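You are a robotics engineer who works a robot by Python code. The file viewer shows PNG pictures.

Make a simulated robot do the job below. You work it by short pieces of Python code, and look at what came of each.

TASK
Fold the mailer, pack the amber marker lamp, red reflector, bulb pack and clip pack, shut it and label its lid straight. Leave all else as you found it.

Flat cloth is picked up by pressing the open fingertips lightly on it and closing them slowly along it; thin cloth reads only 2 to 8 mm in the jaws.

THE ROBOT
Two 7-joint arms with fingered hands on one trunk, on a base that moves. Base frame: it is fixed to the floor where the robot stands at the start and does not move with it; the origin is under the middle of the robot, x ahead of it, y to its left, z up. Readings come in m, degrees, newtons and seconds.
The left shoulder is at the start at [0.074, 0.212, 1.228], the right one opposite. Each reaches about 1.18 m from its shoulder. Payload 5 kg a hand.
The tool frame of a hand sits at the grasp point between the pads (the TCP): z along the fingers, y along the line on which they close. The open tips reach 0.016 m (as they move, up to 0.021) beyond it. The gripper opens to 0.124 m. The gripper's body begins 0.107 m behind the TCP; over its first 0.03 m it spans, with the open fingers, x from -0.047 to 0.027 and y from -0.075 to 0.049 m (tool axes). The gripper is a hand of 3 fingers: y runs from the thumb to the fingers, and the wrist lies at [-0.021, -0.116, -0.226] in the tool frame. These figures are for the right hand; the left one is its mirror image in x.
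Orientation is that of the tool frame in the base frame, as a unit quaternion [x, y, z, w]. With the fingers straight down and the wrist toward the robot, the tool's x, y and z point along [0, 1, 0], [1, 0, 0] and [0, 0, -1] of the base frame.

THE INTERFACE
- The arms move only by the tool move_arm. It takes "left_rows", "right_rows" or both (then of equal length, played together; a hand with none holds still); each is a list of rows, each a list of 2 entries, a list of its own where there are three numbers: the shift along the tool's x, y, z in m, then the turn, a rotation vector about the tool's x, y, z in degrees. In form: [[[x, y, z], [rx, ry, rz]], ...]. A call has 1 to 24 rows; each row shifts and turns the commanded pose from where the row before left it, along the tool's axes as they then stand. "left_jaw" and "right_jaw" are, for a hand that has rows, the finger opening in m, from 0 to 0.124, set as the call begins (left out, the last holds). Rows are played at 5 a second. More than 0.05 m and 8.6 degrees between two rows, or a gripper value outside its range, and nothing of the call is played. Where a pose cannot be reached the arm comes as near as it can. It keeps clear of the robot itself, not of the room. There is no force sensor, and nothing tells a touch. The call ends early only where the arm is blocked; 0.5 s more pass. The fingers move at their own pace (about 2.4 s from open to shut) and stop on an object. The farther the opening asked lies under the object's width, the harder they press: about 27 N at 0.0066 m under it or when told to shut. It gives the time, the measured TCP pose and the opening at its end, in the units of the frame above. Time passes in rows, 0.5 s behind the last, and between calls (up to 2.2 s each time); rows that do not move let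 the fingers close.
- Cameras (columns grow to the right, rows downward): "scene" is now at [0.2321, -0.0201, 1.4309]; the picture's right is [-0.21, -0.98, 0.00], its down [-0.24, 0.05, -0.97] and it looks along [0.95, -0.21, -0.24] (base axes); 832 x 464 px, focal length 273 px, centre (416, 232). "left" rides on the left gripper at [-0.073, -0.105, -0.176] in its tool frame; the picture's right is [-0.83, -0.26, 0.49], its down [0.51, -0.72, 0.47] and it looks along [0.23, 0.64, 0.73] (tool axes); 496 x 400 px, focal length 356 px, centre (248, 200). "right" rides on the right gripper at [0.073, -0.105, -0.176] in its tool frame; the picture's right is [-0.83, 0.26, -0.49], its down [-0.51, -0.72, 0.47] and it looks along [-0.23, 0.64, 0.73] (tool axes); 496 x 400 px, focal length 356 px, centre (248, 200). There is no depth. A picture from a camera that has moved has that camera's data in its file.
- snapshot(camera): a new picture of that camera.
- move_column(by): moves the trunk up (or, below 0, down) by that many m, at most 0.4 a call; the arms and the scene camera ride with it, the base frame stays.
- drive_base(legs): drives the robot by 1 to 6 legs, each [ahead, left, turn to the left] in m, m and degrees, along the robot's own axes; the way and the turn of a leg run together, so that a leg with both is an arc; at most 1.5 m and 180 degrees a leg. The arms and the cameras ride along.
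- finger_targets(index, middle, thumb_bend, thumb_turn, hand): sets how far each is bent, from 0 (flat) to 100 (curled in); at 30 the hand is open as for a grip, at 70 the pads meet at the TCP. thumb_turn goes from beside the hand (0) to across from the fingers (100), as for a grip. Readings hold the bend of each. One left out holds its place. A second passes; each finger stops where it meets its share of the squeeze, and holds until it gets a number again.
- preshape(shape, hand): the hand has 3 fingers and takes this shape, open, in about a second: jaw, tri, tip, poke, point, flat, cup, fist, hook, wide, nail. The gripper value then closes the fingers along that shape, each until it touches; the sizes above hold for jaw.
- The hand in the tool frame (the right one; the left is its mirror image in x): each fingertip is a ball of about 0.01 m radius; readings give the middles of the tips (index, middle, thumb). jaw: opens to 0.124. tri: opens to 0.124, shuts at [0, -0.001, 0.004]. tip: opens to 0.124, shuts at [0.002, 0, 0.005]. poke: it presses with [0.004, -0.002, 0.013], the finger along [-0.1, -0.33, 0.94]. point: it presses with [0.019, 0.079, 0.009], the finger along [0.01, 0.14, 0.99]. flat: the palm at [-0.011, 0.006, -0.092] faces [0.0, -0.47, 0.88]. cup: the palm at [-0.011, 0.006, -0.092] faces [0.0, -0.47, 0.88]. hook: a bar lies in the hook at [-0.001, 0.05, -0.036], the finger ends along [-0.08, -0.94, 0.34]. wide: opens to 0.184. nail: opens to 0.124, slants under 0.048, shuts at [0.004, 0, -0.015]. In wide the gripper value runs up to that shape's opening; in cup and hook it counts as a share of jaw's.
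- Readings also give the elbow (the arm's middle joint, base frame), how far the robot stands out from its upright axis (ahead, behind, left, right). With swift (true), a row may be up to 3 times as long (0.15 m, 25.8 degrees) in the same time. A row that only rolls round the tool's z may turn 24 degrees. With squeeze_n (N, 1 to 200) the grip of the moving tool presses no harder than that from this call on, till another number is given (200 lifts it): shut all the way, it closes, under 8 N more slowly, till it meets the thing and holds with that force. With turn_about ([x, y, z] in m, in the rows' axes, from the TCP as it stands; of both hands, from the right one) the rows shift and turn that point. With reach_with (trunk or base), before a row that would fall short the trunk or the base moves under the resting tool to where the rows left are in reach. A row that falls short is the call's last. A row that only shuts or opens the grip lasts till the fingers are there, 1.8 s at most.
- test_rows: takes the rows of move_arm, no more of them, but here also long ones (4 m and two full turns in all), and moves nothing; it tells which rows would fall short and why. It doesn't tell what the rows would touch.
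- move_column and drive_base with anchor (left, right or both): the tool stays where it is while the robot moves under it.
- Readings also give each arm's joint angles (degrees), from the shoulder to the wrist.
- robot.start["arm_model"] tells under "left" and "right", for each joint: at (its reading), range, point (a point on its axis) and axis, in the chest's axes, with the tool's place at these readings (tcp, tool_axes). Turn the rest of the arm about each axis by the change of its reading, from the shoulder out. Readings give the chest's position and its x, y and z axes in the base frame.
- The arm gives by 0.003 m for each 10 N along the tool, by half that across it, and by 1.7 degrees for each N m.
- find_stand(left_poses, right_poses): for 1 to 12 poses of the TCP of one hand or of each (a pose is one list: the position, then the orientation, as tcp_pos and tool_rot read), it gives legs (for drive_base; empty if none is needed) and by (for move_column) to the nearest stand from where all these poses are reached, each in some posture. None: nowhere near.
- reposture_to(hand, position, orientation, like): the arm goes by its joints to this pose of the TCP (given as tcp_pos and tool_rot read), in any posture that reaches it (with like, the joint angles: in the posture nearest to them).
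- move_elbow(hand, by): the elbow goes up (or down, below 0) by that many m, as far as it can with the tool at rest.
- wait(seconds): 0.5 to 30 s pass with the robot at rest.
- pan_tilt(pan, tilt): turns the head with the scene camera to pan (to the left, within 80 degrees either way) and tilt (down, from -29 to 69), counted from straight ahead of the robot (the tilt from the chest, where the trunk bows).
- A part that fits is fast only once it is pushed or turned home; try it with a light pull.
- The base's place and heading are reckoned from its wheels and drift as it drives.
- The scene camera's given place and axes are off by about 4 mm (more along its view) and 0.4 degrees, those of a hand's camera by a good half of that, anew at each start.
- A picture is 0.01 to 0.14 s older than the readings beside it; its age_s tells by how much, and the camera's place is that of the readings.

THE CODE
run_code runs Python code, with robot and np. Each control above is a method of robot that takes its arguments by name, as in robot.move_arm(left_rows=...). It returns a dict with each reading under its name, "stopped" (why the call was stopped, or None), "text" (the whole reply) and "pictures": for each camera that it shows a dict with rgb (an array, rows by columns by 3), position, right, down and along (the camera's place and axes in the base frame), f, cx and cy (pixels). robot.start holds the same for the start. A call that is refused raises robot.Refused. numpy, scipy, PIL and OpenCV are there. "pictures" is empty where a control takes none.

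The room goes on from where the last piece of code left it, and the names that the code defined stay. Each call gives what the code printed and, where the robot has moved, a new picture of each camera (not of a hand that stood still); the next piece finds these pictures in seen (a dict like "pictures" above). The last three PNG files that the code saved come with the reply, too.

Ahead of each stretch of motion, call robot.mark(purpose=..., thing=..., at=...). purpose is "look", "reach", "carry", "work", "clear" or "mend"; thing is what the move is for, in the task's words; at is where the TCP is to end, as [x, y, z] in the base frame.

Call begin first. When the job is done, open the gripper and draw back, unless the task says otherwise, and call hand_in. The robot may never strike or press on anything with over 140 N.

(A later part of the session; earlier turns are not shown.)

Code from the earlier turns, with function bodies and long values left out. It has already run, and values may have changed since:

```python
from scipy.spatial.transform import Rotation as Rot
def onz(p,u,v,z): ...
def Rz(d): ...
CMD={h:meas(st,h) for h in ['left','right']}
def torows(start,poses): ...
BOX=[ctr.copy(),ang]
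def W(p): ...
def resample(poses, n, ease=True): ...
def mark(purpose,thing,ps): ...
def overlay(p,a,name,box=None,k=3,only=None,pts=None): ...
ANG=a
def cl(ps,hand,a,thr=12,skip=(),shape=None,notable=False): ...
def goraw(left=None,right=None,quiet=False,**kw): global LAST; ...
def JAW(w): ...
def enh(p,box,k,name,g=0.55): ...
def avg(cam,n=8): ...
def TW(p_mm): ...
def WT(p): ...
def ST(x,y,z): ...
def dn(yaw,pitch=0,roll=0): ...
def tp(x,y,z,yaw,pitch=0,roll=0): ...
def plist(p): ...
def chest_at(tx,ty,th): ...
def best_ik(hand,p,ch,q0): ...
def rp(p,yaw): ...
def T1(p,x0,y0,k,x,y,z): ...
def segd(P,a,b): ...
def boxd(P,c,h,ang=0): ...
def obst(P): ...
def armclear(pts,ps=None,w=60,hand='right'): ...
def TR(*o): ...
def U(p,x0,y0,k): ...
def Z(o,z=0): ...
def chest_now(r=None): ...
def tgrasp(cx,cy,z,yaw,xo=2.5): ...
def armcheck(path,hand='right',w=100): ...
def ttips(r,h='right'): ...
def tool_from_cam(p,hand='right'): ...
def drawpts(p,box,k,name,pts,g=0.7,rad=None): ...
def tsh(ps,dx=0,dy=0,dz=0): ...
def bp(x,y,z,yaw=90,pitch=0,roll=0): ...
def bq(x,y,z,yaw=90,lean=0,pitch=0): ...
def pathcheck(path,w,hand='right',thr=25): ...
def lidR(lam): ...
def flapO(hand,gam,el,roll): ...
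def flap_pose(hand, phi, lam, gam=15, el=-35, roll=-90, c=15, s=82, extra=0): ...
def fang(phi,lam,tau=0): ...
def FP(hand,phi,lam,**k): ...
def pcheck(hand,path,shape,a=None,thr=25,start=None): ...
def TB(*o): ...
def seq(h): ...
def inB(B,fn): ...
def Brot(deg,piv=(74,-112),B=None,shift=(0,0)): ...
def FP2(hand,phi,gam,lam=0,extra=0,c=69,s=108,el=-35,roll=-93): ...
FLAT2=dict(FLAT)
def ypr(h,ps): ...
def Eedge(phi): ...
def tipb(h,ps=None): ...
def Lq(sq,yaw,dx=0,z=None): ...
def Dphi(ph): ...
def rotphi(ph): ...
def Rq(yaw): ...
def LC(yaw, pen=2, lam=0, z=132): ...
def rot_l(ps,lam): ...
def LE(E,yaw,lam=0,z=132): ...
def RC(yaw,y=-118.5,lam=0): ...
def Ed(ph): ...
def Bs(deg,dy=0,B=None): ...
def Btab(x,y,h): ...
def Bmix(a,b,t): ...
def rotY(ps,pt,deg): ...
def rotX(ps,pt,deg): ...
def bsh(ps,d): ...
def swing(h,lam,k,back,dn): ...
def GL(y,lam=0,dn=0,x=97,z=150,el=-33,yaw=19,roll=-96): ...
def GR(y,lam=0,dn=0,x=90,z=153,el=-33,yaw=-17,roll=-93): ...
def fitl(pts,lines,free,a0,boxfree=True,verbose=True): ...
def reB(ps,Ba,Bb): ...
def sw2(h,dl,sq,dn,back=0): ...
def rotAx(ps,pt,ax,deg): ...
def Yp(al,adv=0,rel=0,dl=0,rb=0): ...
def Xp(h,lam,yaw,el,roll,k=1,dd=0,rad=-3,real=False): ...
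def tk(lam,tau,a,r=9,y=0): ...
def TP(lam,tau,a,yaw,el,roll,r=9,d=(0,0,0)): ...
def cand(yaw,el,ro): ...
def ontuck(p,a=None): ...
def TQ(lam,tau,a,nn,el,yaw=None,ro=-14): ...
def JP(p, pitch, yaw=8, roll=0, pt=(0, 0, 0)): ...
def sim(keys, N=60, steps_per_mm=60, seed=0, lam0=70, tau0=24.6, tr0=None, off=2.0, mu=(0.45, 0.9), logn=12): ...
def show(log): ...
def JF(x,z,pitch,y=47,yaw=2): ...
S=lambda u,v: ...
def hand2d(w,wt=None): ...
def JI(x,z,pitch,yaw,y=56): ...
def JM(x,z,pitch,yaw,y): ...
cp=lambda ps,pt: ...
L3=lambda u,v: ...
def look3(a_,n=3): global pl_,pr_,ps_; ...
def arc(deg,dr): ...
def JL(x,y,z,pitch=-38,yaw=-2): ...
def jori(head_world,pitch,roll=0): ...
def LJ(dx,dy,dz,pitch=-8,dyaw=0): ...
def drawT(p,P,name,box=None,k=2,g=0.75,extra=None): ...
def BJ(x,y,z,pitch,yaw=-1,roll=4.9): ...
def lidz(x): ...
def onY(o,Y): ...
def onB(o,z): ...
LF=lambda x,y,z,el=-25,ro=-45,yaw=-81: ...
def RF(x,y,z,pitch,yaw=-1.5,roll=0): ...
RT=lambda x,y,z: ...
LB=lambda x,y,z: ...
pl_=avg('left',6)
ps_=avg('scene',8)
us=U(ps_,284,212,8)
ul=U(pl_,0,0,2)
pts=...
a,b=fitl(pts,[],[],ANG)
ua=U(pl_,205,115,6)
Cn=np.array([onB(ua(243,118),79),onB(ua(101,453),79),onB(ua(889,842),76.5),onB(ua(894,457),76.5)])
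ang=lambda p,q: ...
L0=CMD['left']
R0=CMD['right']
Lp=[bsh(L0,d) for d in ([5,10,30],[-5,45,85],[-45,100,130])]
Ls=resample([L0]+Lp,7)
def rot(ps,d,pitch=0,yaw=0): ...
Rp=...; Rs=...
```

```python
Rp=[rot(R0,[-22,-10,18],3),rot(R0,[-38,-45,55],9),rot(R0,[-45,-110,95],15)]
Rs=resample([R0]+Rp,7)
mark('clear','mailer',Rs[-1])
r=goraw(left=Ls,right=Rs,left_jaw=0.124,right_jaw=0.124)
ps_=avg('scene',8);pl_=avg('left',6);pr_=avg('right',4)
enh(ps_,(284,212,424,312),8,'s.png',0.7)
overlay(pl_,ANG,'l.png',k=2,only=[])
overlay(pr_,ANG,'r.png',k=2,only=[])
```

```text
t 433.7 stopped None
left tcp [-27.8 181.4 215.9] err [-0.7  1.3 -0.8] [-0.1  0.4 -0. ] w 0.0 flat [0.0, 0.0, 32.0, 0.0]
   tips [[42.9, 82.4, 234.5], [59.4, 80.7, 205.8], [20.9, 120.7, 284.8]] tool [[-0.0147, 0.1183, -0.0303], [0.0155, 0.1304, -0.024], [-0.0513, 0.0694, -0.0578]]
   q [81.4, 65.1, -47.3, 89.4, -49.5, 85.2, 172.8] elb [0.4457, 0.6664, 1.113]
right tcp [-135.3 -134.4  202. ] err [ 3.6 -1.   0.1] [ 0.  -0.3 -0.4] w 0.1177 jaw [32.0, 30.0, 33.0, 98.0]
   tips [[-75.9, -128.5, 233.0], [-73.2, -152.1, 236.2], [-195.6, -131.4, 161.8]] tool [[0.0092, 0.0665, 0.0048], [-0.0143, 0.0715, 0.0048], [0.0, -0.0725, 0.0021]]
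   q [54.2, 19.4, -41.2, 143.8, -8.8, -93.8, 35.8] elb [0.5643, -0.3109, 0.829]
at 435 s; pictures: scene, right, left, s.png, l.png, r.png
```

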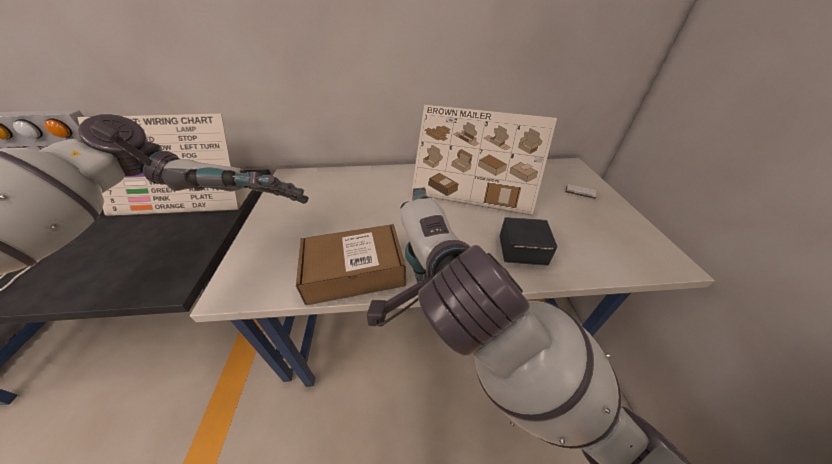

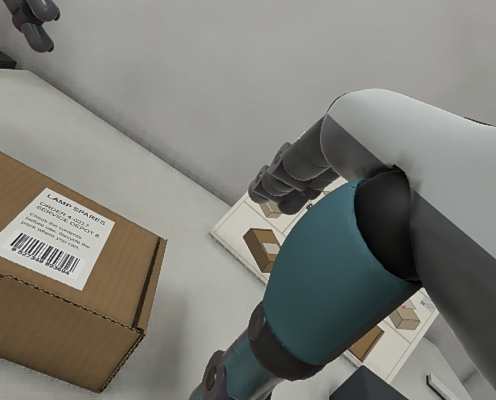

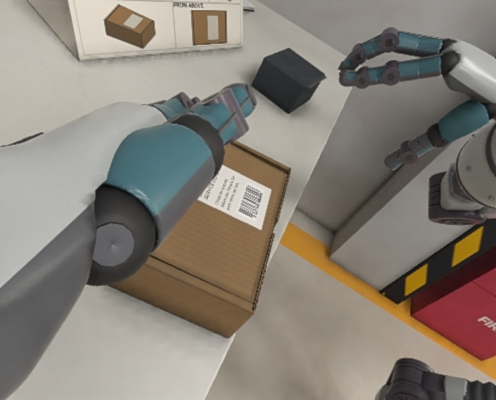

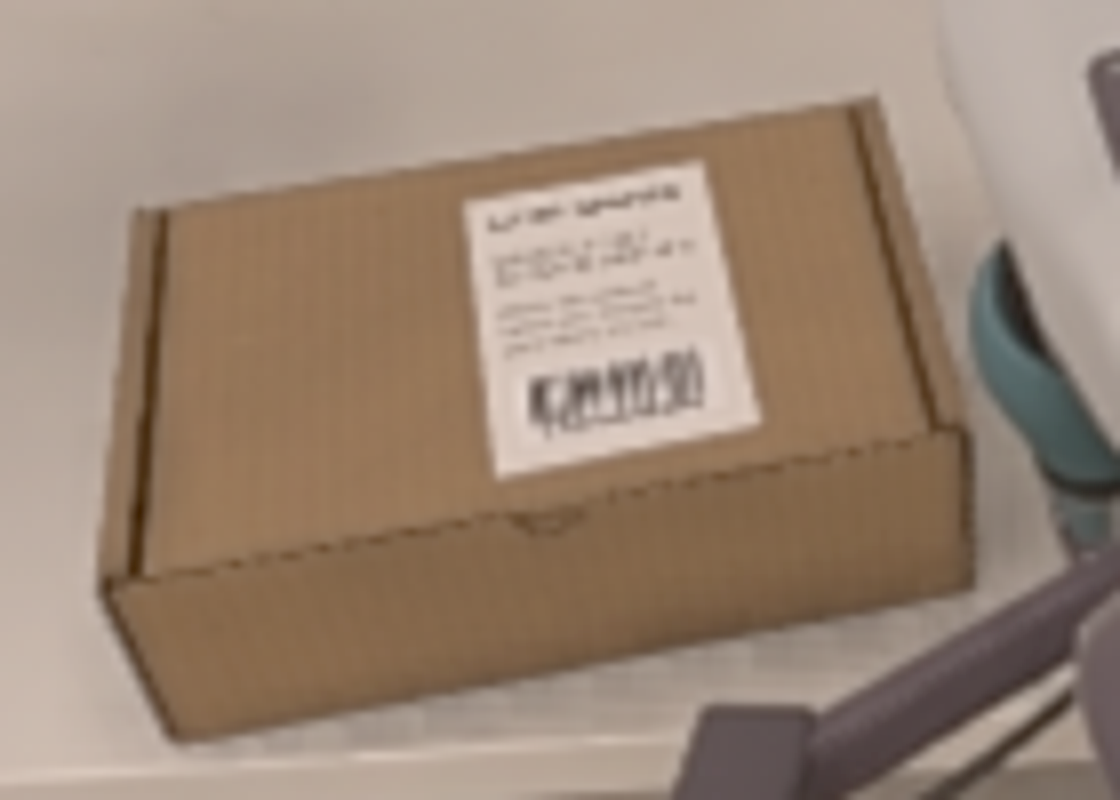

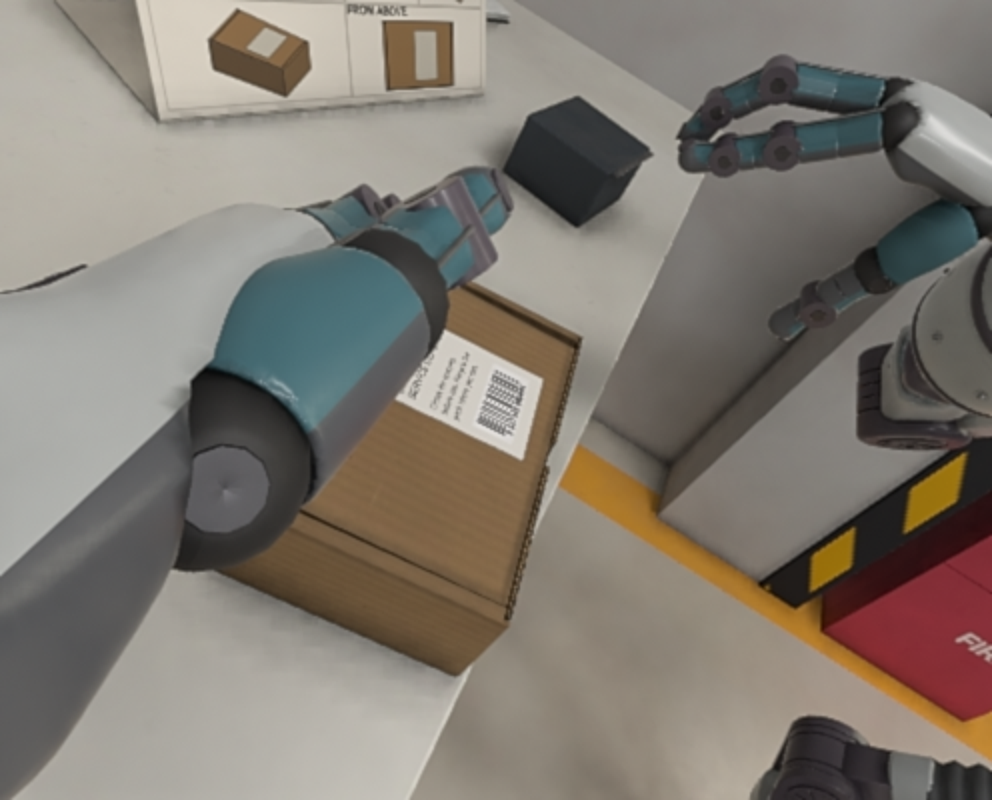

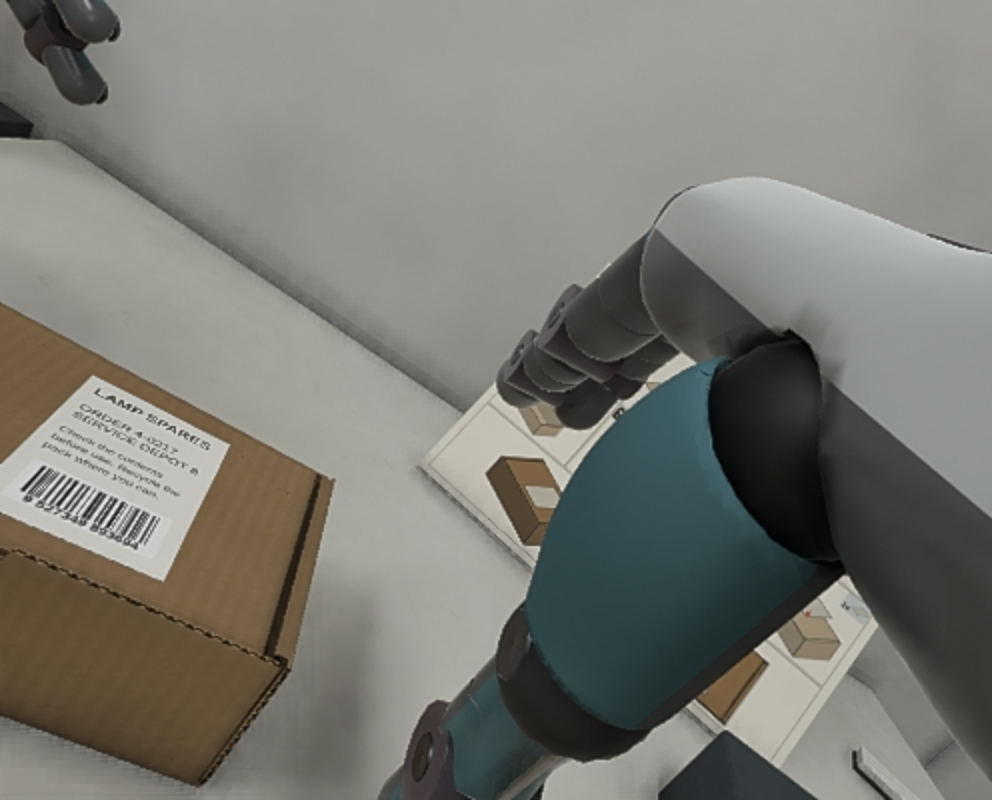

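Request:
hand_in()

```text
Handed in.
```

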